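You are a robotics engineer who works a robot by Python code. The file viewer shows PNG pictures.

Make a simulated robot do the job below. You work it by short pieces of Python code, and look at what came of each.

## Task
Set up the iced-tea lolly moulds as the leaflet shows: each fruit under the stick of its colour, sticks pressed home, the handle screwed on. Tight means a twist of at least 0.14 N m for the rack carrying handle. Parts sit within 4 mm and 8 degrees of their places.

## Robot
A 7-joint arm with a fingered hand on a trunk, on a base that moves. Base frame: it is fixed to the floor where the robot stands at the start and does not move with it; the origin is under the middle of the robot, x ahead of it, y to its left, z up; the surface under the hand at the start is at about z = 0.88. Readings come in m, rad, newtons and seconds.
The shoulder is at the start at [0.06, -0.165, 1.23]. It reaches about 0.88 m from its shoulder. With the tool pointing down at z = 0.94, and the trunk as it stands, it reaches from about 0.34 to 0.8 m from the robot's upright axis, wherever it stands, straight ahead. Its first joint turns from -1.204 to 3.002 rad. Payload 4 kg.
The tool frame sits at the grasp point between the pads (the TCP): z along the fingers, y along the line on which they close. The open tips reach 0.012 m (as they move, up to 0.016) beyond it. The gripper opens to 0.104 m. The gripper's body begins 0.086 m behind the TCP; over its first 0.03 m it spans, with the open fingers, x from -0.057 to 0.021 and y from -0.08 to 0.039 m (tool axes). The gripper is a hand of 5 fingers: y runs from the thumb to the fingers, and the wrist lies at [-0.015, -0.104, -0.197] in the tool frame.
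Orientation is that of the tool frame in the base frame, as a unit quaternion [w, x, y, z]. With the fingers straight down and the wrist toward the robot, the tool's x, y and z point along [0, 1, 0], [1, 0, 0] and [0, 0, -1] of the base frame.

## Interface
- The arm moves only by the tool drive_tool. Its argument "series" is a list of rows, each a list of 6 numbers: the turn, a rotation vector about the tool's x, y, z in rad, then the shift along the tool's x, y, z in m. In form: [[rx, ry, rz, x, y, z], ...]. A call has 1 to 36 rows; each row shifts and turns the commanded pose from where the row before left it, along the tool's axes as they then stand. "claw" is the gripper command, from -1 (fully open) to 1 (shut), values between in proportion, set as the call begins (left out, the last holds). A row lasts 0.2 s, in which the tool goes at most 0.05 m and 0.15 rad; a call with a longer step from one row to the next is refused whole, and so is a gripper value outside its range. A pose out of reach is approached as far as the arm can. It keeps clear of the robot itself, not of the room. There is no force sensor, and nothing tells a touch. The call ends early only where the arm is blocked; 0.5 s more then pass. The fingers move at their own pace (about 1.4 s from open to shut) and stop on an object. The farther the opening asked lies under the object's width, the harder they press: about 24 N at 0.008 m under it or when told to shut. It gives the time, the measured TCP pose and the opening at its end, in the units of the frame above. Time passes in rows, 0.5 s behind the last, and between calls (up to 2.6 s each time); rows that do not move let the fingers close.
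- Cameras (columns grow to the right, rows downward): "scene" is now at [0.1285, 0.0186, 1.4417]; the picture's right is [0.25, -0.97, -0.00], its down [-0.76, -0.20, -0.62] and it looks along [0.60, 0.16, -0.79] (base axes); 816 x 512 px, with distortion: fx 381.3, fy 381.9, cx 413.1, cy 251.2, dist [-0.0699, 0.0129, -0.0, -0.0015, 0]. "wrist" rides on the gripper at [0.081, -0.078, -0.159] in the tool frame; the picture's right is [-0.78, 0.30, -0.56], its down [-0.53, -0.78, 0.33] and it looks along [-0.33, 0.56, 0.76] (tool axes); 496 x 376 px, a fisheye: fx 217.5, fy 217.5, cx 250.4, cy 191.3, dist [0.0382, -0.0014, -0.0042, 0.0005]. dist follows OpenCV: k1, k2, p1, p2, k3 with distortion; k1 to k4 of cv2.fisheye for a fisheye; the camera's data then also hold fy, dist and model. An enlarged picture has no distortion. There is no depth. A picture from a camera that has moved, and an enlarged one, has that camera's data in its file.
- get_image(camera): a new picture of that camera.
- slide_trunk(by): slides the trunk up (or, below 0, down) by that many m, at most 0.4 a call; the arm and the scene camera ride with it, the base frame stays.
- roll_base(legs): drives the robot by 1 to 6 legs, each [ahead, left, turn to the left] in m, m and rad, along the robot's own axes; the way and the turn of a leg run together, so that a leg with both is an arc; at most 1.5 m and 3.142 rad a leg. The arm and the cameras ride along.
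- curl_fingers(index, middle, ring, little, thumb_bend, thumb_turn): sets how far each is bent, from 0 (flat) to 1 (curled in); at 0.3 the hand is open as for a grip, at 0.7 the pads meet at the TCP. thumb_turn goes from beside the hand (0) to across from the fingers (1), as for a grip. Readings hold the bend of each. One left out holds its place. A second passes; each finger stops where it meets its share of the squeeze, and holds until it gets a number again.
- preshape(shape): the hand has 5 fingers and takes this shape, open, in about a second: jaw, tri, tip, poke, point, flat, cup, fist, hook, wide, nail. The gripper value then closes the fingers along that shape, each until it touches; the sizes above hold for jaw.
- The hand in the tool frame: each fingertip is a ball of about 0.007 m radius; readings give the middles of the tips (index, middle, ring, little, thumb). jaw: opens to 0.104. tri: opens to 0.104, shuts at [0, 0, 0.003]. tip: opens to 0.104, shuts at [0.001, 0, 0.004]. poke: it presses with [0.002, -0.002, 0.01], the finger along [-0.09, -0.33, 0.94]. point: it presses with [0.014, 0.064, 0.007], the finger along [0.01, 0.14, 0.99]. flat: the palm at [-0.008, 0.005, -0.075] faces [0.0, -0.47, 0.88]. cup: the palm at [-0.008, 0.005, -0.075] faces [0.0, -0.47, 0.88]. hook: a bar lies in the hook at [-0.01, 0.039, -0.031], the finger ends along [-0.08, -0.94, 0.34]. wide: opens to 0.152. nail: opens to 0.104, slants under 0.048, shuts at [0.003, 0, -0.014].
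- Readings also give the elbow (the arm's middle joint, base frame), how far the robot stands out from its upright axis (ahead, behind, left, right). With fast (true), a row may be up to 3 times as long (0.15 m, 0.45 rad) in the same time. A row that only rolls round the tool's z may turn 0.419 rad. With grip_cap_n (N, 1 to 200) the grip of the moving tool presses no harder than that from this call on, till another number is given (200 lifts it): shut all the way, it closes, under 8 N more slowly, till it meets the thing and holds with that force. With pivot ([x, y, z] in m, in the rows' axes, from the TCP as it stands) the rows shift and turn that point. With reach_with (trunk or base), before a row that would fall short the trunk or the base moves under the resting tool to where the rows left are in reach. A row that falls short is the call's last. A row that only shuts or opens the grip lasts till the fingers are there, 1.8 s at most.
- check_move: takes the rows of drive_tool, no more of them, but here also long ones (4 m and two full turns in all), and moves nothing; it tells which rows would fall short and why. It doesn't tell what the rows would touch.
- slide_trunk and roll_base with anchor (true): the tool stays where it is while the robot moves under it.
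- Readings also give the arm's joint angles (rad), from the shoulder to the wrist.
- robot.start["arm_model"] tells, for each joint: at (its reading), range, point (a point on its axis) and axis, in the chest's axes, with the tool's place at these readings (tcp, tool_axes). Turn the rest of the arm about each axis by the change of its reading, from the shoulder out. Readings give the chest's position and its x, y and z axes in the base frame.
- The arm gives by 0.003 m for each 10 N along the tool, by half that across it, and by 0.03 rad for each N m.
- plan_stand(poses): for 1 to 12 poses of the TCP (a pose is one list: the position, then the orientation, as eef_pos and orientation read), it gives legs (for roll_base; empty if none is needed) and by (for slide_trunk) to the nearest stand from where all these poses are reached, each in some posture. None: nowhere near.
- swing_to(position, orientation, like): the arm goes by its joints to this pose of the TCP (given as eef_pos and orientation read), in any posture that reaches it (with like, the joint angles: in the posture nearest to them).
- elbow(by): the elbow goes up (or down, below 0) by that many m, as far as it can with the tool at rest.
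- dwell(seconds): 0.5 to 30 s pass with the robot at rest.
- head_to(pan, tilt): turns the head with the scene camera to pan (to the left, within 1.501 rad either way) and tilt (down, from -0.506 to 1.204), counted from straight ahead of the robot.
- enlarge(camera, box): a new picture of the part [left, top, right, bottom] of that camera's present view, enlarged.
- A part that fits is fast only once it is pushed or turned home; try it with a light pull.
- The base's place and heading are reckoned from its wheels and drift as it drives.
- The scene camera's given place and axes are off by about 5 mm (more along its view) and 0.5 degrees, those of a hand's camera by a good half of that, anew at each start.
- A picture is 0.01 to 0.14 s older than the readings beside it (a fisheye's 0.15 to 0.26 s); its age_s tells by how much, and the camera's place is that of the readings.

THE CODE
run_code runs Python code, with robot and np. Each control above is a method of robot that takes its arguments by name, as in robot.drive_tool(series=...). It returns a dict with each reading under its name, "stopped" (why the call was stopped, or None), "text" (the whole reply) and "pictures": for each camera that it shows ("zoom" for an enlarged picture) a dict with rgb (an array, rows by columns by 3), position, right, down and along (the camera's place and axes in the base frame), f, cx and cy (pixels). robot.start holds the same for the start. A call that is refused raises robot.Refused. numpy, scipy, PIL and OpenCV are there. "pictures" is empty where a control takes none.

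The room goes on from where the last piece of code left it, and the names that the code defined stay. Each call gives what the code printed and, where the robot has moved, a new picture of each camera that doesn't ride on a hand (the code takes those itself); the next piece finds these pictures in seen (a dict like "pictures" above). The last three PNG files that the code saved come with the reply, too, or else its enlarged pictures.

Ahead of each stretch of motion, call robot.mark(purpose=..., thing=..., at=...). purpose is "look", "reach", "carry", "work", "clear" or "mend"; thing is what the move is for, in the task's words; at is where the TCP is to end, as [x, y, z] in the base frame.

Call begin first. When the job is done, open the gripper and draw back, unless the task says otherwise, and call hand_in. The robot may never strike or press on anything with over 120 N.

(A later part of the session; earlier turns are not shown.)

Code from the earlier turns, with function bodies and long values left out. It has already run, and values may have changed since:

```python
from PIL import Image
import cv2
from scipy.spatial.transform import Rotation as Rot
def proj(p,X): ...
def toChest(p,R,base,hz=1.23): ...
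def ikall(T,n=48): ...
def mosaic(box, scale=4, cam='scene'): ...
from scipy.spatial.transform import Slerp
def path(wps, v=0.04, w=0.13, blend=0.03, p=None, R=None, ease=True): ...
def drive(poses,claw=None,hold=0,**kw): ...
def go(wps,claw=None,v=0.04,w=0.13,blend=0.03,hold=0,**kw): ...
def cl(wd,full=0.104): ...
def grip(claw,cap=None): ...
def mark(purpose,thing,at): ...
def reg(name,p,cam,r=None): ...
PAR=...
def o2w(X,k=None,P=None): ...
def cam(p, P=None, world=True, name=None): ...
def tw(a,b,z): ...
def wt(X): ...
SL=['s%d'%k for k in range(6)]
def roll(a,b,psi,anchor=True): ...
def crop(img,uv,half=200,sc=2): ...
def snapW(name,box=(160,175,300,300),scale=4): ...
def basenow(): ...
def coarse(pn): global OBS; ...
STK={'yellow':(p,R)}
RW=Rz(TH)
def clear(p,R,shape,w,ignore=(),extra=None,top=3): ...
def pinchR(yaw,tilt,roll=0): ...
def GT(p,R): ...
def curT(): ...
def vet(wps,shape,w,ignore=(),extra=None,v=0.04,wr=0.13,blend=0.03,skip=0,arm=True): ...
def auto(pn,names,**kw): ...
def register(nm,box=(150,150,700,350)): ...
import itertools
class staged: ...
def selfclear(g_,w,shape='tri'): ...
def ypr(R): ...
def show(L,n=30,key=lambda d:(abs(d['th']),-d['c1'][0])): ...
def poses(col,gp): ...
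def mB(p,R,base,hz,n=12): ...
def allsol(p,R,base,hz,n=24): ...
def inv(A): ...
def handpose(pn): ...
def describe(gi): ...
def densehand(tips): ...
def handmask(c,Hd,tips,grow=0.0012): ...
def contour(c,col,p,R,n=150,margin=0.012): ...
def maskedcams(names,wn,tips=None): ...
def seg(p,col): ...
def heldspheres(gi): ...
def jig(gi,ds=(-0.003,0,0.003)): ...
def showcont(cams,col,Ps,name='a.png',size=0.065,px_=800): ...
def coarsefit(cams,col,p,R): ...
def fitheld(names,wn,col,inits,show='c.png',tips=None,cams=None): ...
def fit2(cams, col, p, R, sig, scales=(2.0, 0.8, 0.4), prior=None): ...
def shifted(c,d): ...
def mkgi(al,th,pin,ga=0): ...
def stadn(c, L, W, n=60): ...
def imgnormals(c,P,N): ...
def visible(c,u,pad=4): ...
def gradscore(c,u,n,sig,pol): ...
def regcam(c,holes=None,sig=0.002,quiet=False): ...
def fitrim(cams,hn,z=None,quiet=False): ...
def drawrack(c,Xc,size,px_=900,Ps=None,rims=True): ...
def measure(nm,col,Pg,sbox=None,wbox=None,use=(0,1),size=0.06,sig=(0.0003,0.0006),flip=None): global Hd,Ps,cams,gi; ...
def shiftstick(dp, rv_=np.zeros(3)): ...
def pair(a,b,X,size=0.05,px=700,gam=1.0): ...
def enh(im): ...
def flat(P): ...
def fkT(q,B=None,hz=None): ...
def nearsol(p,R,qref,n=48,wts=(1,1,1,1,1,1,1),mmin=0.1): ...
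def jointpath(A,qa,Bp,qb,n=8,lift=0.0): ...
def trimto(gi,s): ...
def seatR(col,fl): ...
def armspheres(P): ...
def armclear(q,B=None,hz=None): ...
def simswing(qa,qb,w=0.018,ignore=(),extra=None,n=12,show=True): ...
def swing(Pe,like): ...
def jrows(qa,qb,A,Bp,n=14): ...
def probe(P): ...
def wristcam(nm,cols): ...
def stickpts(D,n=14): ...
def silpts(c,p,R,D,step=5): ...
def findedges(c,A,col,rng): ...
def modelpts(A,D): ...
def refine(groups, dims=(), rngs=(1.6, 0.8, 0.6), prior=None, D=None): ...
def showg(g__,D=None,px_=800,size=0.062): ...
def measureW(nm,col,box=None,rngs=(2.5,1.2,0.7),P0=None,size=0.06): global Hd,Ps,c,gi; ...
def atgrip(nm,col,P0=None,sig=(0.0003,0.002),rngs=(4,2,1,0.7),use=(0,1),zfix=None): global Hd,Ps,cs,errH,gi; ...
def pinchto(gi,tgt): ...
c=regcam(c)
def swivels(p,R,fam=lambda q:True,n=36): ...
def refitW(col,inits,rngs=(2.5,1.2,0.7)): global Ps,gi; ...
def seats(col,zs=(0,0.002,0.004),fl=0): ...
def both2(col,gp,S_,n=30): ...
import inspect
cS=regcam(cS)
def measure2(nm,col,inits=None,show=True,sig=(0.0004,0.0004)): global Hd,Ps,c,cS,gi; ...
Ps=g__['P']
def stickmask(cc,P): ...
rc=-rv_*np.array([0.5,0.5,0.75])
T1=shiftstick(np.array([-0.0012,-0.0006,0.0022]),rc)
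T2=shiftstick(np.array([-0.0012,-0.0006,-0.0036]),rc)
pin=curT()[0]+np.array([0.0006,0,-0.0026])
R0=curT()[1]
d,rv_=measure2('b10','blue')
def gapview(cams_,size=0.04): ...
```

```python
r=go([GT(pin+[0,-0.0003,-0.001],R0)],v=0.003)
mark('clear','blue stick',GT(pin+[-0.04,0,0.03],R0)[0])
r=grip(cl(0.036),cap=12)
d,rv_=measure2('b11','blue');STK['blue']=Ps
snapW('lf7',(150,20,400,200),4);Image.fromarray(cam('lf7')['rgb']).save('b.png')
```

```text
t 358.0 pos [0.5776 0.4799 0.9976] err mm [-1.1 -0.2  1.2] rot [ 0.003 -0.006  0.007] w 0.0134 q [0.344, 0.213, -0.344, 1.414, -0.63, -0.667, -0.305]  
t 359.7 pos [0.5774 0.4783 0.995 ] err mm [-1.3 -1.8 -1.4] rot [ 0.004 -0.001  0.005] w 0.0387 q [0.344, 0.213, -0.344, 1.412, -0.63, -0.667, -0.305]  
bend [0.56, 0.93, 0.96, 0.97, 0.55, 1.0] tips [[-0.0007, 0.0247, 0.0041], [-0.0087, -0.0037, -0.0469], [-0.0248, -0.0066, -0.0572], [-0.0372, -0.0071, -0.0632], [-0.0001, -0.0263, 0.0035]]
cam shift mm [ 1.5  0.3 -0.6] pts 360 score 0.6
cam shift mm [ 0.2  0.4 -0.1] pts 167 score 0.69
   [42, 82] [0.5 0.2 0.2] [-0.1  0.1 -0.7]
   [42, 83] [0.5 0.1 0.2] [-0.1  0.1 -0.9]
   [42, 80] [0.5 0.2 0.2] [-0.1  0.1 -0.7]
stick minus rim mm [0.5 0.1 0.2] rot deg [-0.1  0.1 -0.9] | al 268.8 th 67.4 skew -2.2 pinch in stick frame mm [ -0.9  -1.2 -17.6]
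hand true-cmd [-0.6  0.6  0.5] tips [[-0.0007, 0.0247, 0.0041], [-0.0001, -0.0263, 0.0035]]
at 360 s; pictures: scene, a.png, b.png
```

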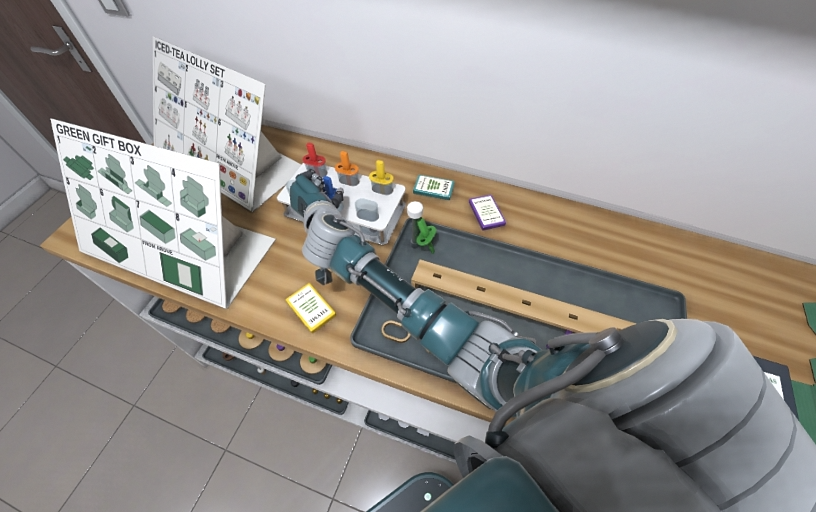

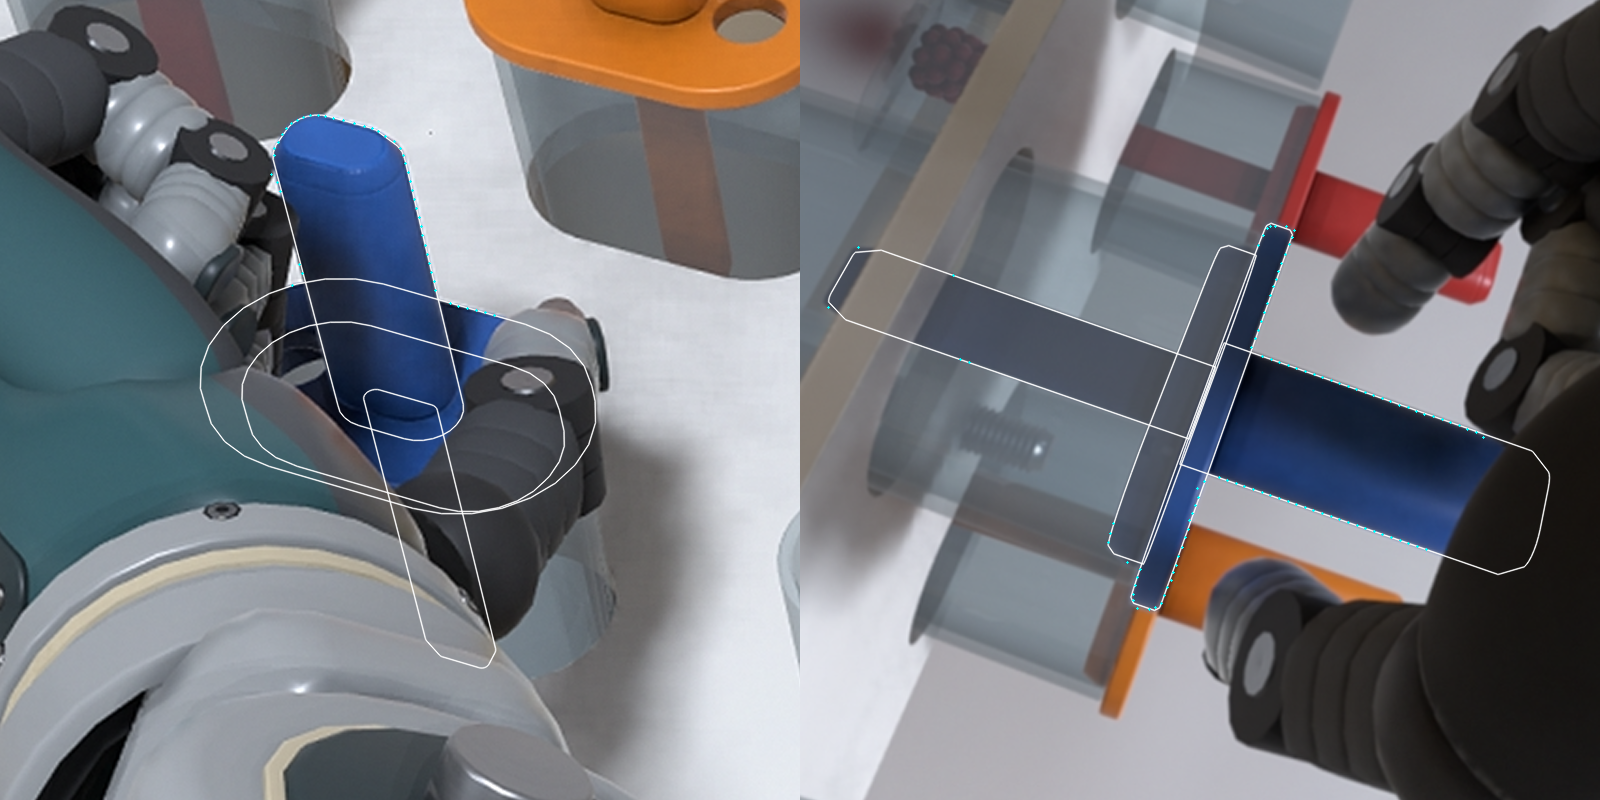

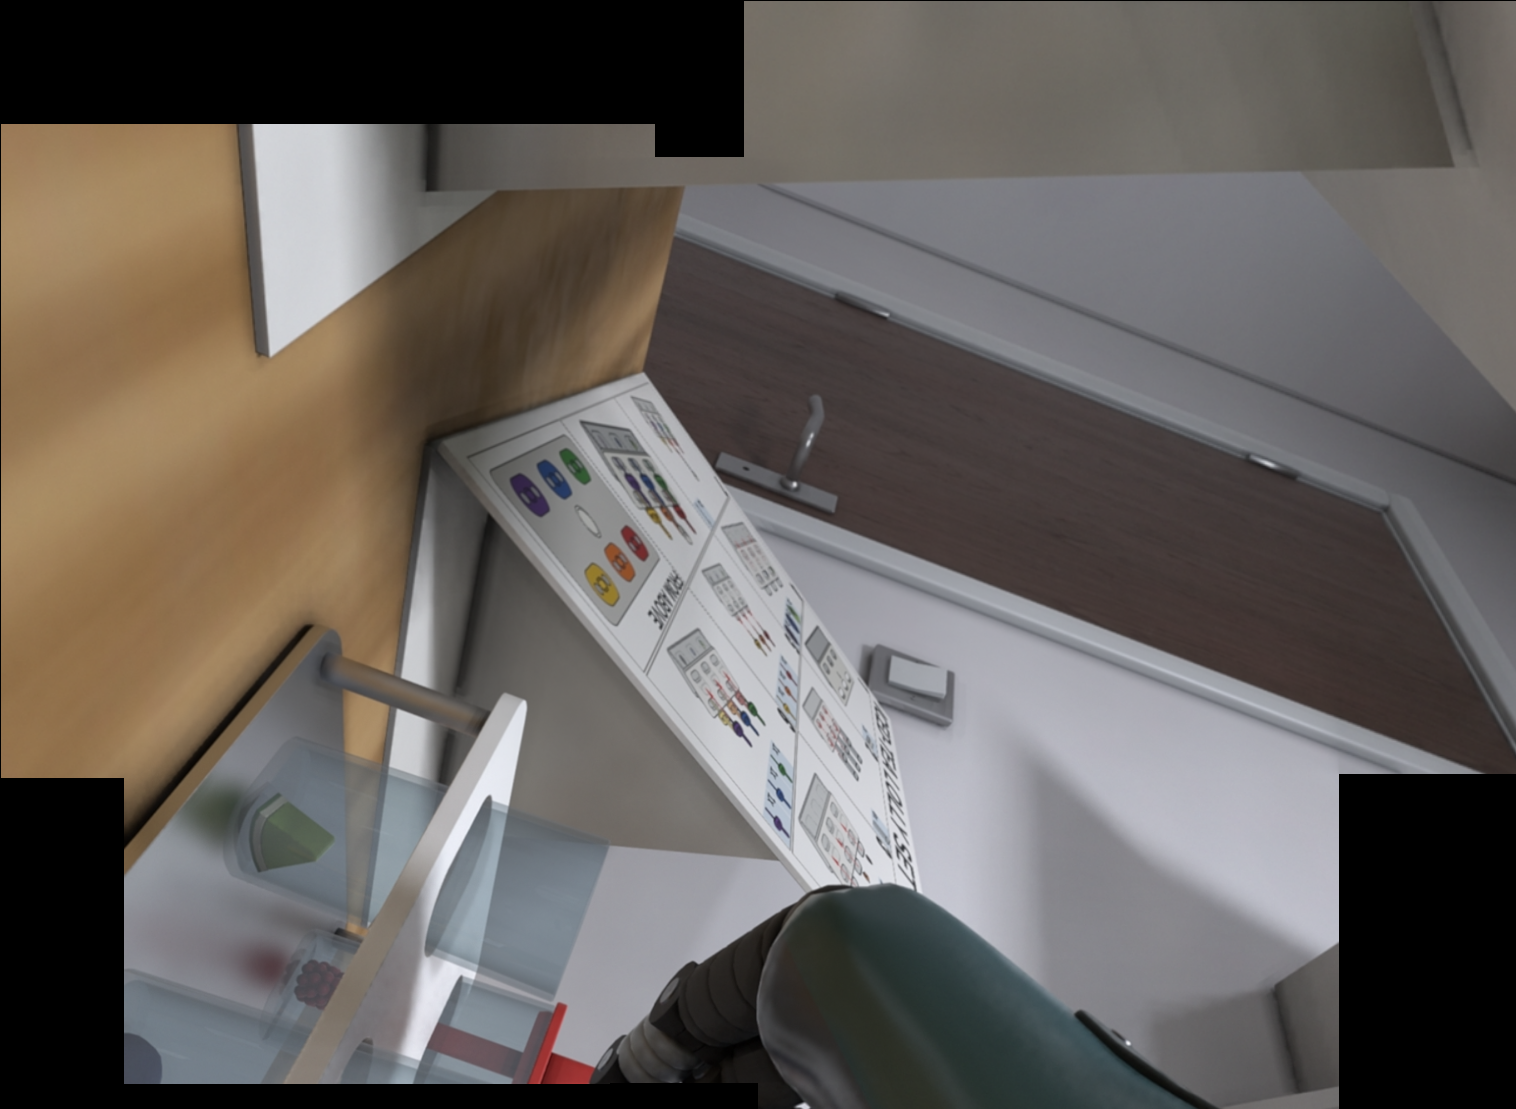

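```python
cw=robot.get_image(camera='wrist')['pictures']['wrist']
cl7=cam('lf7')
def ray(cc,u): 
    d_=cc['along']+(u[0]-cc['cx'])/cc['f']*cc['right']+(u[1]-cc['cy'])/cc['f']*cc['down'];return d_/np.linalg.norm(d_)
p=reg('lf8',mosaic([215,75,315,175],6,'wrist'),'wrist');c8=cam('lf8');print(c8['rgb'].shape)
# rectify on the leaflet plane
o=tw(0.6,0.626,0.884);top=tw(0.75,0.59,1.142);ux=RW@np.array([0.22,0.975,0]);uy=(top-o);uy-=ux*(uy@ux);L=np.linalg.norm(uy);uy/=L
xs=np.linspace(0.34,-0.02,1440);ys=np.linspace(0.16,-0.02,720)
G=o+xs[None,:,None]*ux+ys[:,None,None]*uy
U=proj(c8,G.reshape(-1,3)).reshape(720,1440,2).astype(np.float32)
Image.fromarray(cv2.remap(np.asarray(c8['rgb']),U[...,0],U[...,1],cv2.INTER_CUBIC)).save('a.png')
```

```text
(687, 695, 3)
at 360 s; pictures: a.png
```

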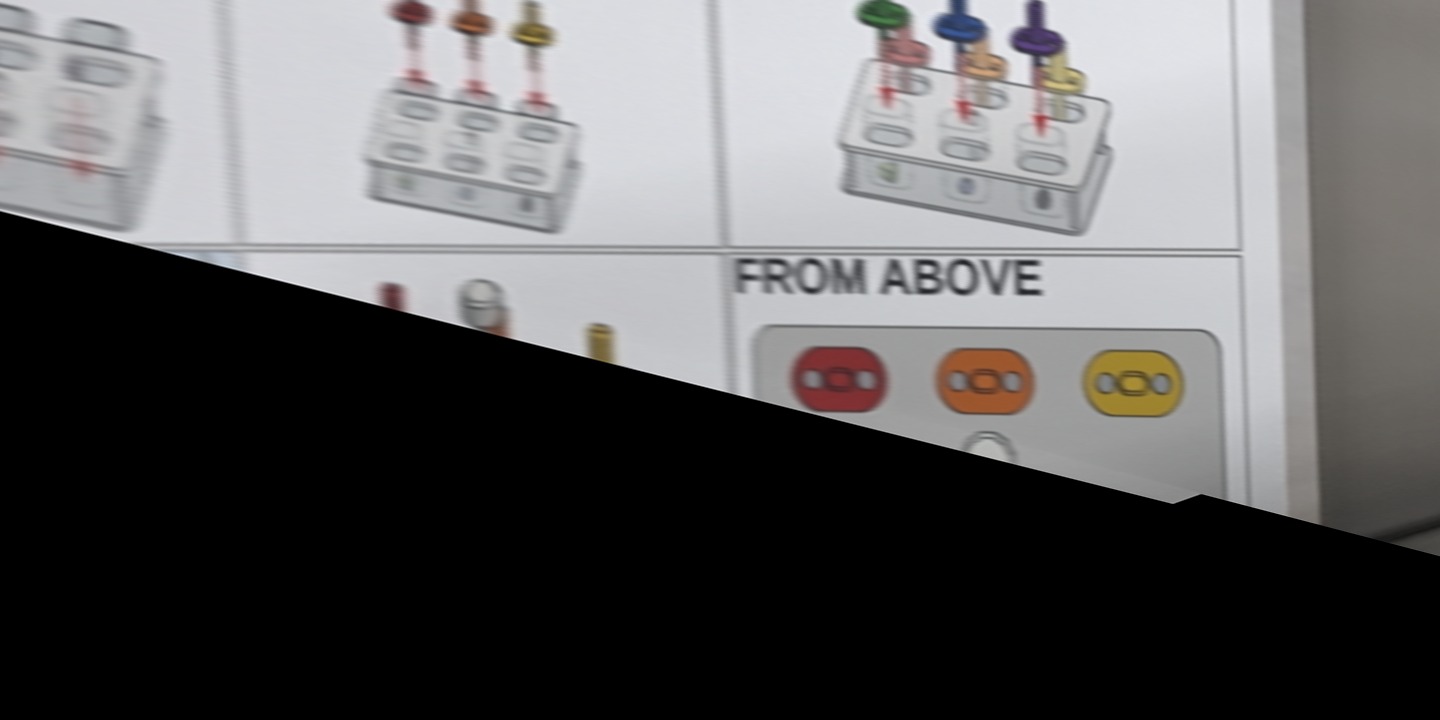

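```python
p=reg('lf9',mosaic([215,40,295,120],6,'wrist'),'wrist');c8=cam('lf9')
xs=np.linspace(0.42,0.0,1500);ys=np.linspace(0.13,-0.01,600)
G=o+xs[None,:,None]*ux+ys[:,None,None]*uy
U=proj(c8,G.reshape(-1,3)).reshape(600,1500,2).astype(np.float32)
Image.fromarray(cv2.remap(np.asarray(c8['rgb']),U[...,0],U[...,1],cv2.INTER_CUBIC)).save('a.png')
Image.fromarray(np.rot90(np.asarray(c8['rgb']),2)).resize((1100,1100)).save('b.png')
```

```text
at 360 s; pictures: a.png, b.png
```

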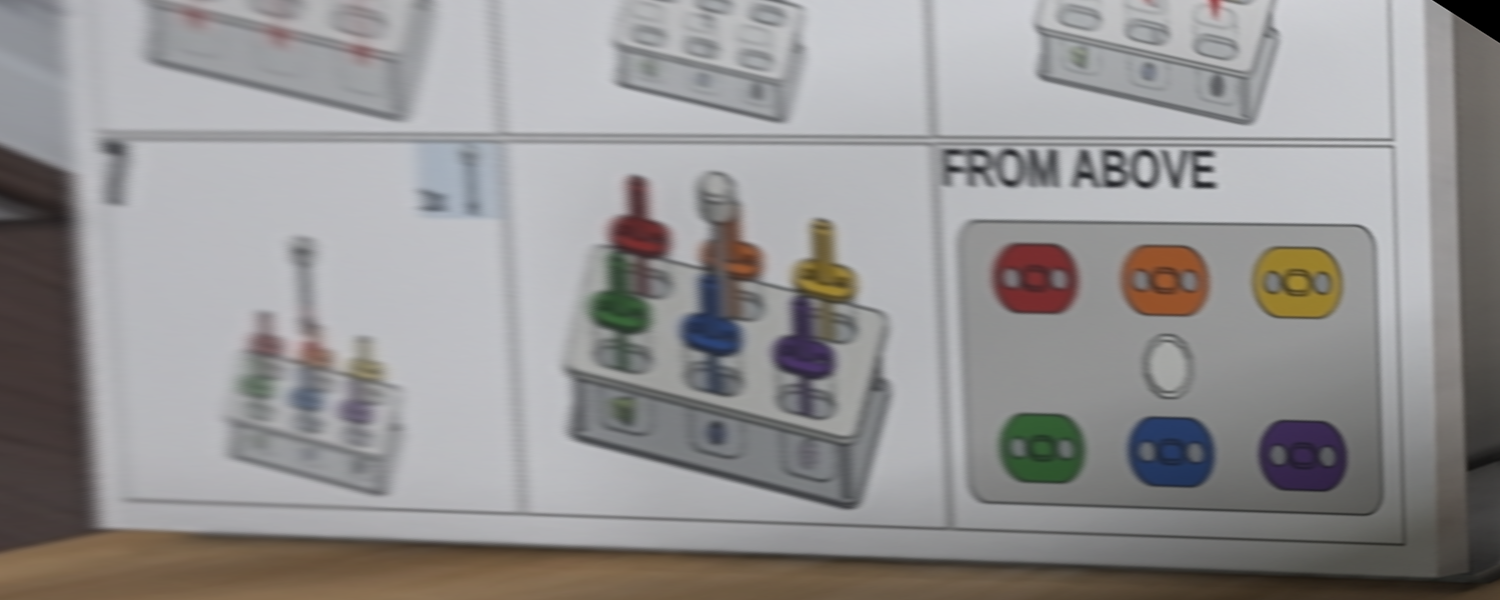

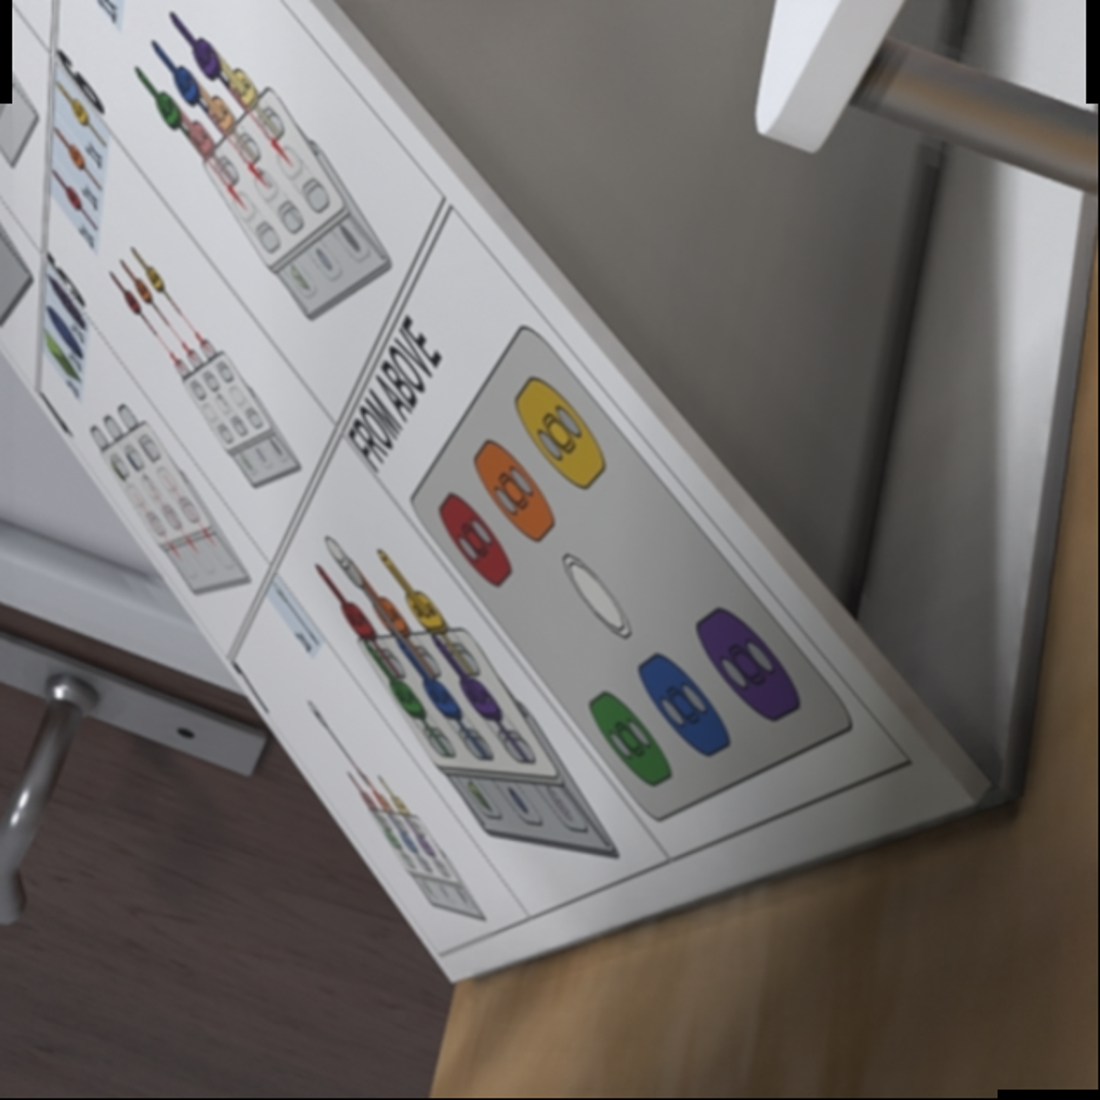

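```python
gpP=(270,68,0.018,0,0);pk,pl=poses('purple',gpP);print(pk[0],ypr(pk[1]),pl[0],ypr(pl[1]))
for hz in (1.378,1.412):
    print('hz',hz);allsol(*pk,basenow(),hz);print('  withdrawn');allsol(pk[0]+[-0.035,0.006,0.012],pk[1],basenow(),hz)
print('place');allsol(*pl,basenow(),1.378)
```

```text
[ 0.4647 -0.1261  0.9005] (-100, 37, 0) [0.632  0.326  0.9963] (90, -68, 0)
hz 1.378
      [ 0.87  1.15 -2.12  2.08 -2.39  1.71  1.17] 0.3 elbow z 1.27
      [ 0.87  1.15 -2.12  2.08  0.75 -1.71 -1.97] 0.3 elbow z 1.27
      [ 0.32  1.2  -1.47  2.08 -2.55  1.85  0.98] 0.16 elbow z 1.24
      [ 0.32  1.2  -1.47  2.08  0.59 -1.85 -2.16] 0.16 elbow z 1.24
  withdrawn
      [ 0.99  1.05 -2.29  2.16 -2.32  1.72  1.34] 0.27 elbow z 1.27
      [ 0.99  1.05 -2.29  2.16  0.82 -1.72 -1.8 ] 0.27 elbow z 1.27
      [ 0.54  1.15 -1.76  2.16 -2.47  1.88  1.16] 0.13 elbow z 1.24
      [ 0.54  1.15 -1.76  2.16  0.67 -1.88 -1.98] 0.13 elbow z 1.24
hz 1.412
      [ 1.06  0.96 -2.44  1.97 -2.29  1.52  1.3 ] 0.12 elbow z 1.3
      [ 1.06  0.96 -2.44  1.97  0.85 -1.52 -1.84] 0.12 elbow z 1.3
      [ 0.73  1.1  -2.01  1.97 -2.43  1.68  1.14] 0.33 elbow z 1.28
      [ 0.73  1.1  -2.01  1.97  0.71 -1.68 -2.  ] 0.33 elbow z 1.28
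      [ 0.25  1.13 -1.42  1.97 -2.6   1.81  0.96] 0.2 elbow z 1.25
      [ 0.25  1.13 -1.42  1.97  0.54 -1.81 -2.19] 0.2 elbow z 1.25
  withdrawn
      [ 0.85  1.01 -2.19  2.05 -2.36  1.69  1.3 ] 0.31 elbow z 1.28
      [ 0.85  1.01 -2.19  2.05  0.78 -1.69 -1.84] 0.31 elbow z 1.28
      [ 0.44  1.09 -1.68  2.05 -2.52  1.84  1.12] 0.16 elbow z 1.25
      [ 0.44  1.09 -1.68  2.05  0.62 -1.84 -2.02] 0.16 elbow z 1.25
place
      [ 1.47  0.65 -2.42  1.63 -0.15 -1.21  1.09] 0.15 elbow z 1.34
      [ 1.28  0.76 -2.11  1.63 -0.25 -1.17  0.89] 0.46 elbow z 1.3
      [ 1.03  0.83 -1.74  1.63 -0.34 -1.11  0.68] 0.82 elbow z 1.25
      [ 0.76  0.83 -1.36  1.63  2.72  1.04 -2.67] 0.14 elbow z 1.2
      [ 0.76  0.83 -1.36  1.63 -0.42 -1.04  0.48] 0.89 elbow z 1.2
      [ 0.52  0.75 -1.    1.63  2.66  0.96 -2.88] 0.13 elbow z 1.16
      [ 0.52  0.75 -1.    1.63 -0.48 -0.96  0.27] 0.89 elbow z 1.16
      [ 0.34  0.63 -0.7   1.63 -0.52 -0.86  0.05] 0.89 elbow z 1.12
      [ 0.22  0.48 -0.45  1.63 -0.53 -0.76 -0.18] 0.88 elbow z 1.08
      [ 0.16  0.3  -0.24  1.63  2.63  0.66  2.7 ] 0.23 elbow z 1.06
      [ 0.16  0.3  -0.24  1.63 -0.51 -0.66 -0.44] 0.7 elbow z 1.06
      [ 0.13  0.12 -0.05  1.63  2.7   0.57  2.4 ] 0.16 elbow z 1.05
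      [ 0.13  0.12 -0.05  1.63 -0.44 -0.57 -0.74] 0.52 elbow z 1.05
      [ 0.14 -0.06  0.14  1.63 -0.31 -0.5  -1.1 ] 0.34 elbow z 1.04
at 360 s; pictures: none, as the robot has not moved
```

```python
import time
gpG=(270,-26,0.024,0,0);gk,gl=poses('green',gpG);print(gk[0],ypr(gk[1]),gl[0],ypr(gl[1]))
STUD=np.r_[wt(np.r_[PAR['rack'][:2],0])[:2],0.955];print(STUD)
def rollrange(p,B,hz,step=20,mmin=0.25):
    ok=[y for y in range(-160,200,step) if mB(p,pinchR(np.radians(y),0),B,hz,10)[0]>mmin];return ok
t0=time.time();out=[]
for a,b,ps,hz in itertools.product((0.045,),(0.2,0.28,0.36,0.44),(0.0,0.2,0.4,0.6),(1.3,1.38)):
    B=(a,b,ps);m=[mB(*x,B,hz,16)[0] for x in (gk,gl,pk,(pk[0]+[-0.035,0.006,0.012],pk[1]),pl)]
    rr=rollrange(np.r_[STUD[:2],1.06],B,hz)
    print(B,hz,m,(min(rr),max(rr),len(rr)) if rr else None)
print(time.time()-t0)
```

```text
[0.6303 0.1943 0.9616] (-7, 6, 0) [0.6361 0.496  1.0039] (90, 26, 0)
[0.6768 0.4105 0.955 ]
(0.045, 0.2, 0.0) 1.3 [0.75, -1, 0.09, 0.2, 0.76] (20, 80, 4)
(0.045, 0.2, 0.0) 1.38 [0.87, -1, 0.14, 0.26, 0.76] (20, 60, 3)
(0.045, 0.2, 0.2) 1.3 [0.67, -1, 0.25, 0.07, 0.64] (-40, 100, 8)
(0.045, 0.2, 0.2) 1.38 [0.81, -1, 0.31, 0.32, 0.83] (-20, 100, 7)
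(0.045, 0.2, 0.4) 1.3 [0.55, -1, -1, -1, 0.53] (-60, 120, 10)
(0.045, 0.2, 0.4) 1.38 [0.69, -1, 0.41, 0.07, 0.72] (-60, 120, 10)
(0.045, 0.2, 0.6) 1.3 [0.45, 0.62, -1, 0.16, 0.43] (-80, 140, 10)
(0.045, 0.2, 0.6) 1.38 [0.6, 0.28, 0.11, -1, 0.63] (-40, 140, 10)
(0.045, 0.28, 0.0) 1.3 [0.74, -1, -1, 0.02, 0.65] (-20, 100, 7)
(0.045, 0.28, 0.0) 1.38 [0.87, -1, 0.12, 0.11, 0.84] (-20, 100, 7)
(0.045, 0.28, 0.2) 1.3 [0.61, -1, 0.08, -1, 0.54] (-60, 120, 10)
(0.045, 0.28, 0.2) 1.38 [0.75, -1, 0.17, 0.31, 0.73] (-60, 120, 10)
(0.045, 0.28, 0.4) 1.3 [0.51, 0.65, 0.29, 0.02, 0.44] (-40, 140, 10)
(0.045, 0.28, 0.4) 1.38 [0.65, 0.34, 0.38, 0.15, 0.64] (-60, 140, 11)
(0.045, 0.28, 0.6) 1.3 [-1, 0.69, 0.37, 0.26, 0.36] (-40, 160, 11)
(0.045, 0.28, 0.6) 1.38 [0.57, 0.74, -1, -1, 0.56] (-40, 160, 11)
(0.045, 0.36, 0.0) 1.3 [0.72, -1, 0.0, -1, 0.6] (-40, 120, 9)
(0.045, 0.36, 0.0) 1.38 [0.86, -1, 0.16, 0.02, 0.79] (-60, 100, 9)
(0.045, 0.36, 0.2) 1.3 [0.61, 0.57, -1, -1, 0.5] (-40, 140, 10)
(0.045, 0.36, 0.2) 1.38 [0.75, -1, 0.11, -1, 0.69] (-60, 120, 10)
(0.045, 0.36, 0.4) 1.3 [0.52, 0.75, 0.43, 0.24, 0.42] (-40, 160, 11)
(0.045, 0.36, 0.4) 1.38 [0.66, 0.69, -1, -1, 0.61] (-60, 160, 12)
(0.045, 0.36, 0.6) 1.3 [0.46, 0.71, 0.54, 0.39, -1] (-40, 140, 10)
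(0.045, 0.36, 0.6) 1.38 [-1, 0.85, -1, -1, 0.56] (-60, 180, 13)
(0.045, 0.44, 0.0) 1.3 [0.77, 0.32, -1, -1, 0.62] (-100, 120, 12)
(0.045, 0.44, 0.0) 1.38 [0.9, -1, -1, 0.07, 0.8] (-60, 120, 10)
(0.045, 0.44, 0.2) 1.3 [0.67, 0.63, 0.02, 0.08, 0.52] (-40, 140, 10)
(0.045, 0.44, 0.2) 1.38 [0.8, 0.54, -1, -1, 0.72] (-60, 140, 11)
(0.045, 0.44, 0.4) 1.3 [0.59, 0.72, 0.14, 0.3, -1] (-40, 160, 11)
(0.045, 0.44, 0.4) 1.38 [0.21, 0.75, 0.0, -1, 0.65] (-60, 160, 12)
(0.045, 0.44, 0.6) 1.3 [0.55, 0.76, 0.53, 0.24, 0.29] (-40, 140, 10)
(0.045, 0.44, 0.6) 1.38 [0.69, 0.81, -1, 0.0, -1] (-60, 140, 11)
8.167100191116333
at 360 s; pictures: none, as the robot has not moved
```

```python
gpB=(90,-55,0.018,0,0);pkB,plB=poses('purple',gpB);print(ypr(pkB[1]),ypr(plB[1]))
if ypr(plB[1])[0]>0: pkB,plB=poses('purple',(90,-55,0.018,0,1));print(ypr(pkB[1]),ypr(plB[1]))
wd=np.array([-0.035,0.006,0.012]);t0=time.time()
for a,b,ps,hz in itertools.product((0.045,),(0.22,0.29,0.36,0.43),(0.2,0.4,0.6,0.8),(1.32,1.38)):
    B=(a,b,ps);m=[mB(*x,B,hz,60)[0] for x in (gk,gl,pk,(pk[0]+wd,pk[1]),pl,pkB,(pkB[0]+wd,pkB[1]),plB)]
    if min(m[:2])>0.25: print(B,hz,'green',m[:2],'A',m[2:5],'B',m[5:])
print(time.time()-t0)
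```

```text
(80, -50, 0) (-90, 55, 0)
(0.045, 0.22, 0.6) 1.32 green [0.47, 0.67] A [0.33, 0.23, 0.45] B [0.42, 0.41, 0.26]
(0.045, 0.22, 0.6) 1.38 green [0.58, 0.46] A [0.51, 0.42, 0.6] B [0.54, -1, 0.33]
(0.045, 0.22, 0.8) 1.32 green [0.4, 0.78] A [0.34, 0.25, 0.38] B [0.3, -1, 0.29]
(0.045, 0.22, 0.8) 1.38 green [0.46, 0.78] A [0.52, 0.43, 0.53] B [0.17, 0.17, 0.35]
(0.045, 0.29, 0.4) 1.32 green [0.53, 0.64] A [0.37, 0.33, 0.48] B [0.84, 0.67, 0.33]
(0.045, 0.29, 0.4) 1.38 green [0.64, 0.41] A [0.43, 0.5, 0.63] B [0.27, 0.52, 0.36]
(0.045, 0.29, 0.6) 1.32 green [0.46, 0.74] A [0.44, 0.34, 0.4] B [0.16, 0.28, 0.36]
(0.045, 0.29, 0.6) 1.38 green [0.57, 0.77] A [-1, -1, 0.56] B [0.05, 0.24, 0.37]
(0.045, 0.29, 0.8) 1.32 green [0.41, 0.76] A [0.47, 0.38, -1] B [-1, -1, 0.14]
(0.045, 0.29, 0.8) 1.38 green [0.52, 0.83] A [0.24, -1, 0.51] B [-1, -1, 0.17]
(0.045, 0.36, 0.2) 1.32 green [0.64, 0.52] A [0.07, 0.11, 0.54] B [0.58, 0.84, 0.38]
(0.045, 0.36, 0.4) 1.32 green [0.55, 0.8] A [0.37, 0.46, 0.46] B [0.72, 0.41, 0.39]
(0.045, 0.36, 0.4) 1.38 green [0.66, 0.69] A [-1, 0.43, 0.61] B [0.76, 0.25, 0.41]
(0.045, 0.36, 0.6) 1.32 green [0.49, 0.78] A [0.59, 0.49, 0.17] B [0.1, 0.07, 0.13]
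(0.045, 0.36, 0.6) 1.38 green [0.6, 0.85] A [-1, 0.29, 0.56] B [0.23, 0.2, 0.18]
(0.045, 0.36, 0.8) 1.32 green [0.46, 0.78] A [0.39, 0.35, 0.37] B [0.01, -1, 0.1]
(0.045, 0.36, 0.8) 1.38 green [0.57, 0.89] A [-1, -1, 0.53] B [-1, -1, 0.17]
(0.045, 0.43, 0.2) 1.32 green [0.68, 0.69] A [0.05, 0.17, 0.56] B [0.21, 0.87, 0.45]
(0.045, 0.43, 0.2) 1.38 green [0.79, 0.51] A [0.24, 0.28, 0.71] B [0.82, 0.83, 0.51]
(0.045, 0.43, 0.4) 1.32 green [0.38, 0.77] A [0.44, 0.62, 0.49] B [0.22, 0.21, 0.21]
(0.045, 0.43, 0.4) 1.38 green [0.72, 0.79] A [0.24, 0.54, 0.64] B [0.39, 0.22, 0.27]
(0.045, 0.43, 0.6) 1.32 green [0.57, 0.82] A [0.78, 0.58, 0.45] B [0.17, 0.13, 0.15]
(0.045, 0.43, 0.6) 1.38 green [0.68, 0.86] A [0.01, 0.3, 0.49] B [0.15, 0.1, 0.21]
(0.045, 0.43, 0.8) 1.32 green [0.54, 0.85] A [0.14, 0.07, 0.44] B [0.08, 0.01, 0.12]
(0.045, 0.43, 0.8) 1.38 green [0.65, 0.9] A [-1, 0.17, 0.45] B [-1, 0.1, 0.22]
17.247745275497437
at 360 s; pictures: none, as the robot has not moved
```

```python
p0,R0=curT();sl=Slerp([0,1],Rot.from_matrix([R0,gk[1]]))
preG=gk[0]+np.array([-0.004,-0.05,0.04])
W1=[GT(p0+[-0.04,0,0.018],R0),GT([0.565,0.33,1.07],sl(0.3).as_matrix()),GT([0.58,0.19,1.07],sl(0.8).as_matrix()),GT(preG,gk[1])]
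vet(W1,'tip',0.036);print(clear(preG,gk[1],'tip',0.036))
print(probe(path(W1)))
for s_ in swivels(preG,gk[1],lambda q:q[5]<0,24): print(s_)
for B in ((0.045,0.24,0.68),):
  for x in (gk,gl,pk,(pk[0]+wd,pk[1]),pl):
    print(ypr(x[1]),[(y[0].round(2).tolist(),round(y[1],2)) for y in sorted(ikall(toChest(*x,B,1.378),60),key=lambda y:-y[1])[:4]])
```

```text
18 rows; least clearances [((15.8, 'blue stick', 'index'), 0), ((25.8, 'handle', 'index'), 15), ((29.4, 'blue stick', 'index'), 1)]
every row is in reach

[(46.5, 'handle', 'thumb'), (50.7, 'green stick', 'thumb'), (59.4, 'stand', 'thumb')]
[(18, 'every row is in reach'), (18, 'every row is in reach')]
([1.71, -0.35, 2.35, 1.93, -0.49, -0.47, -1.26], [0.32, 0.25, 1.41], (205, 'handle'))
([1.85, -0.19, 2.55, 1.93, -0.17, -0.39, -1.76], [0.36, 0.22, 1.46], (209, 'handle'))
([-1.06, 2.54, 0.02, 1.93, 0.75, -0.76, 2.84], [0.51, 0.02, 1.5], (214, 'handle'))
([-1.09, 2.33, 0.2, 1.93, 0.76, -0.91, 2.63], [0.53, -0.04, 1.47], (212, 'handle'))
([1.67, 1.18, -2.3, 1.93, 0.66, -1.2, 2.24], [0.54, -0.14, 1.38], (207, 'handle'))
([1.11, 1.26, -1.61, 1.93, 0.58, -1.33, 2.05], [0.53, -0.17, 1.32], (203, 'handle'))
([0.51, 1.19, -0.89, 1.93, 0.48, -1.44, 1.86], [0.51, -0.19, 1.26], (199, 'handle'))
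([0.22, 1.03, -0.47, 1.93, 0.35, -1.53, 1.66], [0.47, -0.19, 1.2], (191, 'stand'))
([0.1, 0.83, -0.22, 1.93, 0.21, -1.59, 1.45], [0.44, -0.18, 1.15], (148, 'stand'))
([0.07, 0.62, -0.03, 1.93, 0.06, -1.62, 1.23], [0.39, -0.16, 1.1], (129, 'stand'))
([0.08, 0.41, 0.12, 1.93, -0.09, -1.62, 1.01], [0.35, -0.12, 1.07], (103, 'rim'))
([0.12, 0.21, 0.26, 1.93, -0.24, -1.58, 0.79], [0.31, -0.07, 1.05], (93, 'rim'))
([0.19, 0.01, 0.41, 1.93, -0.37, -1.52, 0.58], [0.27, -0.01, 1.05], (94, 'floor'))
([0.29, -0.17, 0.58, 1.93, -0.49, -1.42, 0.38], [0.24, 0.05, 1.06], (107, 'floor'))
([0.43, -0.34, 0.77, 1.93, -0.59, -1.31, 0.18], [0.22, 0.11, 1.09], (134, 'floor'))
(-7, 6, 0) [([1.21, 1.42, -1.93, 1.97, 0.39, -0.97, 2.0], np.float64(0.54)), ([0.62, 1.43, -1.28, 1.97, 0.39, -1.01, 1.9], np.float64(0.54)), ([0.17, 1.38, -0.78, 1.97, 0.38, -1.04, 1.8], np.float64(0.54)), ([-0.06, 1.31, -0.5, 1.97, 0.38, -1.07, 1.71], np.float64(0.54))]
(90, 26, 0) [([1.32, 0.6, -1.82, 0.74, -0.56, 1.07, 2.15], np.float64(0.71)), ([1.28, 0.6, -1.7, 0.74, -0.67, 1.1, 2.19], np.float64(0.71)), ([1.23, 0.61, -1.58, 0.74, -0.78, 1.12, 2.22], np.float64(0.71)), ([1.19, 0.6, -1.45, 0.74, -0.89, 1.15, 2.25], np.float64(0.71))]
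(-100, 37, 0) [([-0.62, 1.51, -0.83, 1.98, 0.19, -1.36, -2.29], np.float64(0.53)), ([-0.72, 0.01, 0.73, 1.98, -0.41, -1.11, 2.28], np.float64(0.41)), ([-0.77, 0.08, 0.67, 1.98, -0.4, -1.15, 2.37], np.float64(0.38)), ([-0.66, -0.05, 0.79, 1.98, -0.42, -1.08, 2.18], np.float64(0.35))]
(-100, 37, 0) [([0.5, 1.52, -2.06, 2.07, 0.17, -1.42, -2.14], np.float64(0.44)), ([-0.8, -0.06, 0.71, 2.07, -0.42, -1.1, 2.3], np.float64(0.34)), ([-0.86, 0.01, 0.65, 2.07, -0.42, -1.14, 2.39], np.float64(0.29)), ([-0.74, -0.13, 0.78, 2.07, -0.43, -1.06, 2.2], np.float64(0.27))]
(90, -68, 0) [([1.04, 1.18, -1.98, 1.96, -0.74, -0.99, 0.88], np.float64(0.55)), ([0.82, 1.21, -1.71, 1.96, -0.75, -0.93, 0.8], np.float64(0.55)), ([0.58, 1.21, -1.43, 1.96, -0.75, -0.87, 0.72], np.float64(0.55)), ([0.36, 1.18, -1.16, 1.96, -0.74, -0.81, 0.63], np.float64(0.55))]
at 360 s; pictures: scene
```

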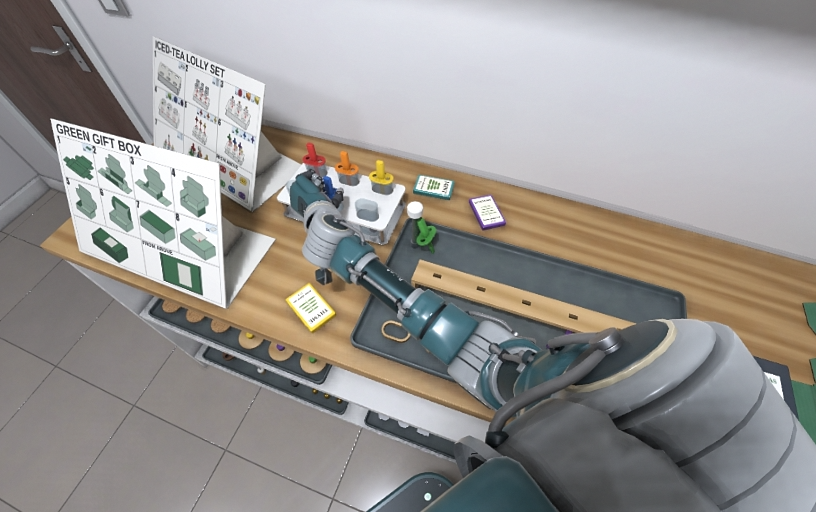

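```python
def famA(q): return (q[5]<0 and q[6]>0.5) or (q[5]>0 and q[4]<0)
def best(x,B,hz,f=lambda q:True,n=72):
    o=[y for y in ikall(toChest(*x,B,hz),n) if f(y[0])]
    if not o: return -1,None,0
    y=max(o,key=lambda y:y[1]);return round(float(y[1]),2),y[0].round(2).tolist(),len([z for z in o if z[1]>0.15])
for B in [basenow(),(0.045,0.15,0.7),(0.045,0.24,0.68),(0.045,0.24,0.5),(0.045,0.3,0.45),(0.045,0.3,0.6),(0.045,0.36,0.3),(0.045,0.36,0.5),(0.045,0.43,0.3),(0.045,0.43,0.5)]:
    print(np.round(B,2),'green',best(gk,B,1.378)[0],best(gl,B,1.378)[0],'A',best(pk,B,1.378,famA),best((pk[0]+wd,pk[1]),B,1.378,famA)[::2],best(pl,B,1.378)[0],'B',best(pkB,B,1.378)[::2],best((pkB[0]+wd,pkB[1]),B,1.378)[::2],best(plB,B,1.378,famA)[::2])
```

```text
[ 0.04 -0.02  0.94] green 0.73 -1 A (0.34, [-0.56, -0.06, 0.29, 2.08, -0.78, -1.67, 2.6], 11) (0.29, 8) 0.89 B (0.46, 18) (0.39, 16) (0.28, 6)
[0.04 0.15 0.7 ] green 0.59 -1 A (0.43, [-0.72, 0.06, 0.46, 2.07, -0.56, -1.35, 2.48], 11) (0.35, 9) 0.64 B (0.7, 38) (0.58, 26) (0.27, 9)
[0.04 0.24 0.68] green 0.54 0.71 A (0.4, [-0.71, 0.0, 0.74, 1.98, -0.41, -1.11, 2.26], 13) (0.34, 8) 0.55 B (0.59, 44) (0.53, 36) (0.34, 9)
[0.04 0.24 0.5 ] green 0.61 0.35 A (0.52, [-0.63, 0.13, 0.54, 1.98, -0.46, -1.17, 2.26], 16) (0.42, 13) 0.62 B (0.53, 40) (0.46, 34) (0.33, 10)
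[0.04 0.3  0.45] green 0.62 0.59 A (0.55, [-0.6, 0.15, 0.66, 1.89, -0.36, -1.05, 2.13], 20) (0.47, 16) 0.6 B (0.83, 40) (0.58, 35) (0.38, 12)
[0.04 0.3  0.6 ] green 0.57 0.8 A (0.47, [-0.67, 0.07, 0.81, 1.89, -0.31, -1.01, 2.14], 25) (0.38, 12) 0.55 B (0.6, 42) (0.53, 36) (0.39, 11)
[0.04 0.36 0.3 ] green 0.69 0.52 A (0.65, [-0.5, 0.28, 0.63, 1.78, -0.27, -0.99, 2.02], 27) (0.58, 24) 0.65 B (0.86, 51) (0.63, 36) (0.43, 15)
[0.04 0.36 0.5 ] green 0.62 0.83 A (0.54, [-0.57, 0.14, 0.89, 1.78, -0.22, -0.92, 1.95], 25) (0.47, 22) 0.58 B (0.67, 46) (0.58, 39) (0.47, 14)
[0.04 0.43 0.3 ] green 0.75 0.7 A (0.71, [-0.43, 0.31, 0.8, 1.62, -0.14, -0.86, 1.81], 27) (0.62, 26) 0.67 B (0.8, 58) (0.74, 51) (0.53, 18)
[0.04 0.43 0.5 ] green 0.69 0.82 A (0.61, [-0.53, 0.21, 1.04, 1.6, -0.07, -0.8, 1.76], 24) (0.53, 22) 0.61 B (0.58, 80) (0.54, 47) (0.55, 16)
at 360 s; pictures: none, as the robot has not moved
```

```python
p=reg('un1',mosaic([100,270,480,470],3),'scene');cu=cam('un1')
im=np.asarray(cu['rgb']).copy()
for z,colr in ((0.0,(255,0,0)),(0.3,(0,255,0)),(0.55,(0,0,255)),(0.884,(255,255,0))):
    u=proj(cu,np.array([tw(0.322,b_,z) for b_ in np.linspace(-0.2,1.1,40)]));cv2.polylines(im,[u.astype(np.int32)],False,colr,1,cv2.LINE_AA)
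for b_ in (0.4,0.7,0.9,1.0):
    u=proj(cu,np.array([tw(0.322,b_,z) for z in (0,0.884)]));cv2.polylines(im,[u.astype(np.int32)],False,(255,0,255),1,cv2.LINE_AA)
Image.fromarray(im).save('a.png')
```

```text
at 360 s; pictures: a.png
```

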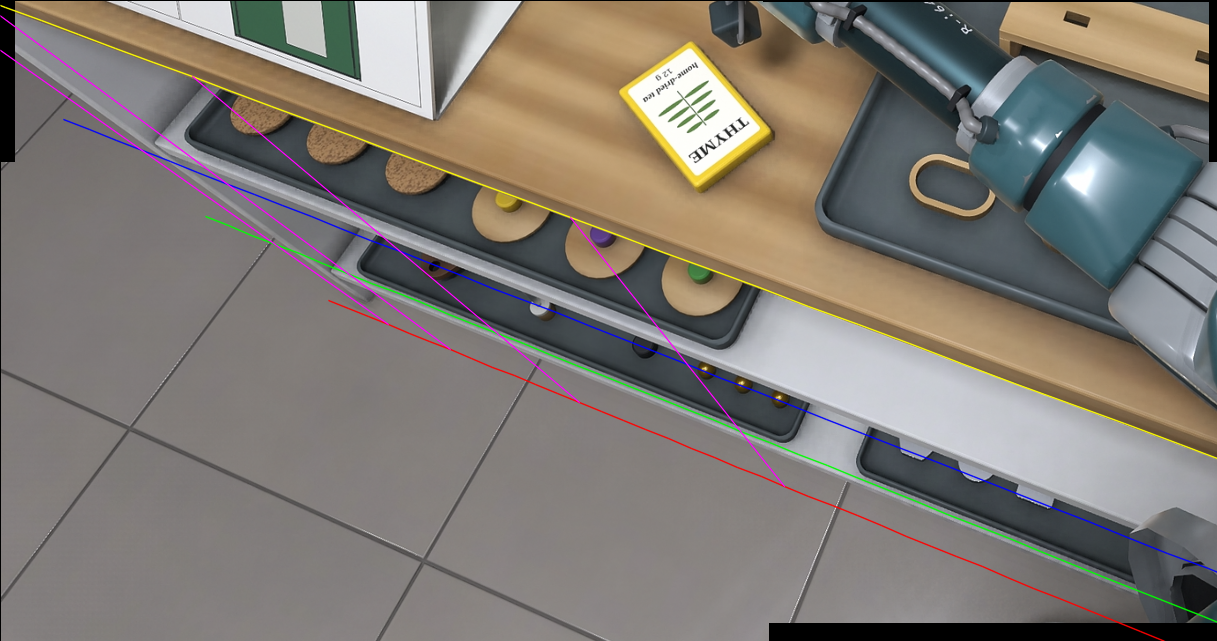

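```python
mark('reach','green stick',GT(*gk)[0])
r=go(W1,claw=cl(0.035))
r=roll(0.04,0.40,0.35,anchor=True);print(basenow(),curT()[0],ypr(curT()[1]),wt(o2w(r['elbow'])))
```

```text
t 363.8 pos [0.6029 0.2154 1.0013] err mm [-0.   0.6 -0.3] rot [ 0.003 -0.002  0.002] w 0.0328 q [0.093, 0.223, 0.248, 1.97, -0.225, -1.6, 0.815]  
t 373.0 pos [0.606  0.2313 1.0018] err mm [0. 0. 0.] rot [0. 0. 0.] w 0.0328 q [-0.056, 0.497, 0.459, 1.866, 0.457, -1.339, 0.25]  
base [-0.0022, 0.4115, 0.48] wanted [-0.0091  0.4007] 0.4663140920272695 chest [-0.0024, 0.4083, 1.3787] [0.505, 0.24, 0.24, 0.517]
(np.float64(0.04807803385935385), np.float64(0.40996163181044515), np.float64(0.3636859079727305)) [0.6313 0.1604 1.0018] (-7, 6, 0) [0.2231 0.1182 1.0848]
at 373 s; pictures: scene
```

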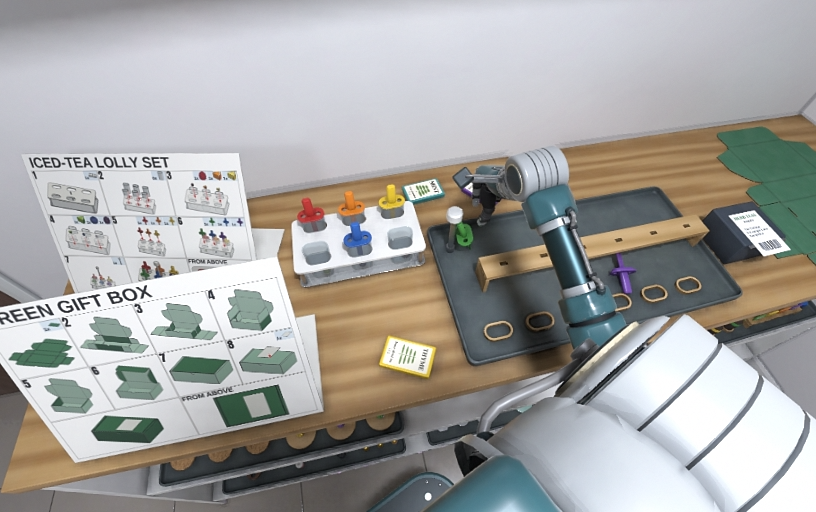

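```python
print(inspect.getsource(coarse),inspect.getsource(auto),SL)
p=register('st5a',(280,170,745,375))
print(basenow(),curT()[0],ypr(curT()[1]))
Image.fromarray(drawrack(cam('st5a'),tw(0.66,0.36,0.95),0.22,1100)).save('a.png')
```

```text
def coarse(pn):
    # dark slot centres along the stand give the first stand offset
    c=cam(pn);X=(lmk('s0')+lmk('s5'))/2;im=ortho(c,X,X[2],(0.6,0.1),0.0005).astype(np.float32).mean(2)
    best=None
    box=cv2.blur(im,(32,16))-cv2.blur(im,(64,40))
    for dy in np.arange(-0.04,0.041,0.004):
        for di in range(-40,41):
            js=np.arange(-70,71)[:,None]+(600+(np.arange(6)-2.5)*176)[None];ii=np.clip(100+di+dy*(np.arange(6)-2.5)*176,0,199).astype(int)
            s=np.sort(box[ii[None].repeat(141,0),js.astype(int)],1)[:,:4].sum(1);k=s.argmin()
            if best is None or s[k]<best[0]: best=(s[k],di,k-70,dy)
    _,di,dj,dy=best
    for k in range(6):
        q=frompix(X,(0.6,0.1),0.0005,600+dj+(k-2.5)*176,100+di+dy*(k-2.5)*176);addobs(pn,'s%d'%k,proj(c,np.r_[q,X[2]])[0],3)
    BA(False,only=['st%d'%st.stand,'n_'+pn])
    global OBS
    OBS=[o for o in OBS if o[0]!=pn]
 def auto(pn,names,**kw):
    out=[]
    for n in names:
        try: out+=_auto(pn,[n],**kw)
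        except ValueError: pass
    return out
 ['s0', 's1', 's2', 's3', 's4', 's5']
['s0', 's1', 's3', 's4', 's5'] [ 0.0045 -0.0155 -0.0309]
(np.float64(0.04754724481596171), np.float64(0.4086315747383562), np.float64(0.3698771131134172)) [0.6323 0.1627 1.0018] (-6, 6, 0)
at 373 s; pictures: a.png
```

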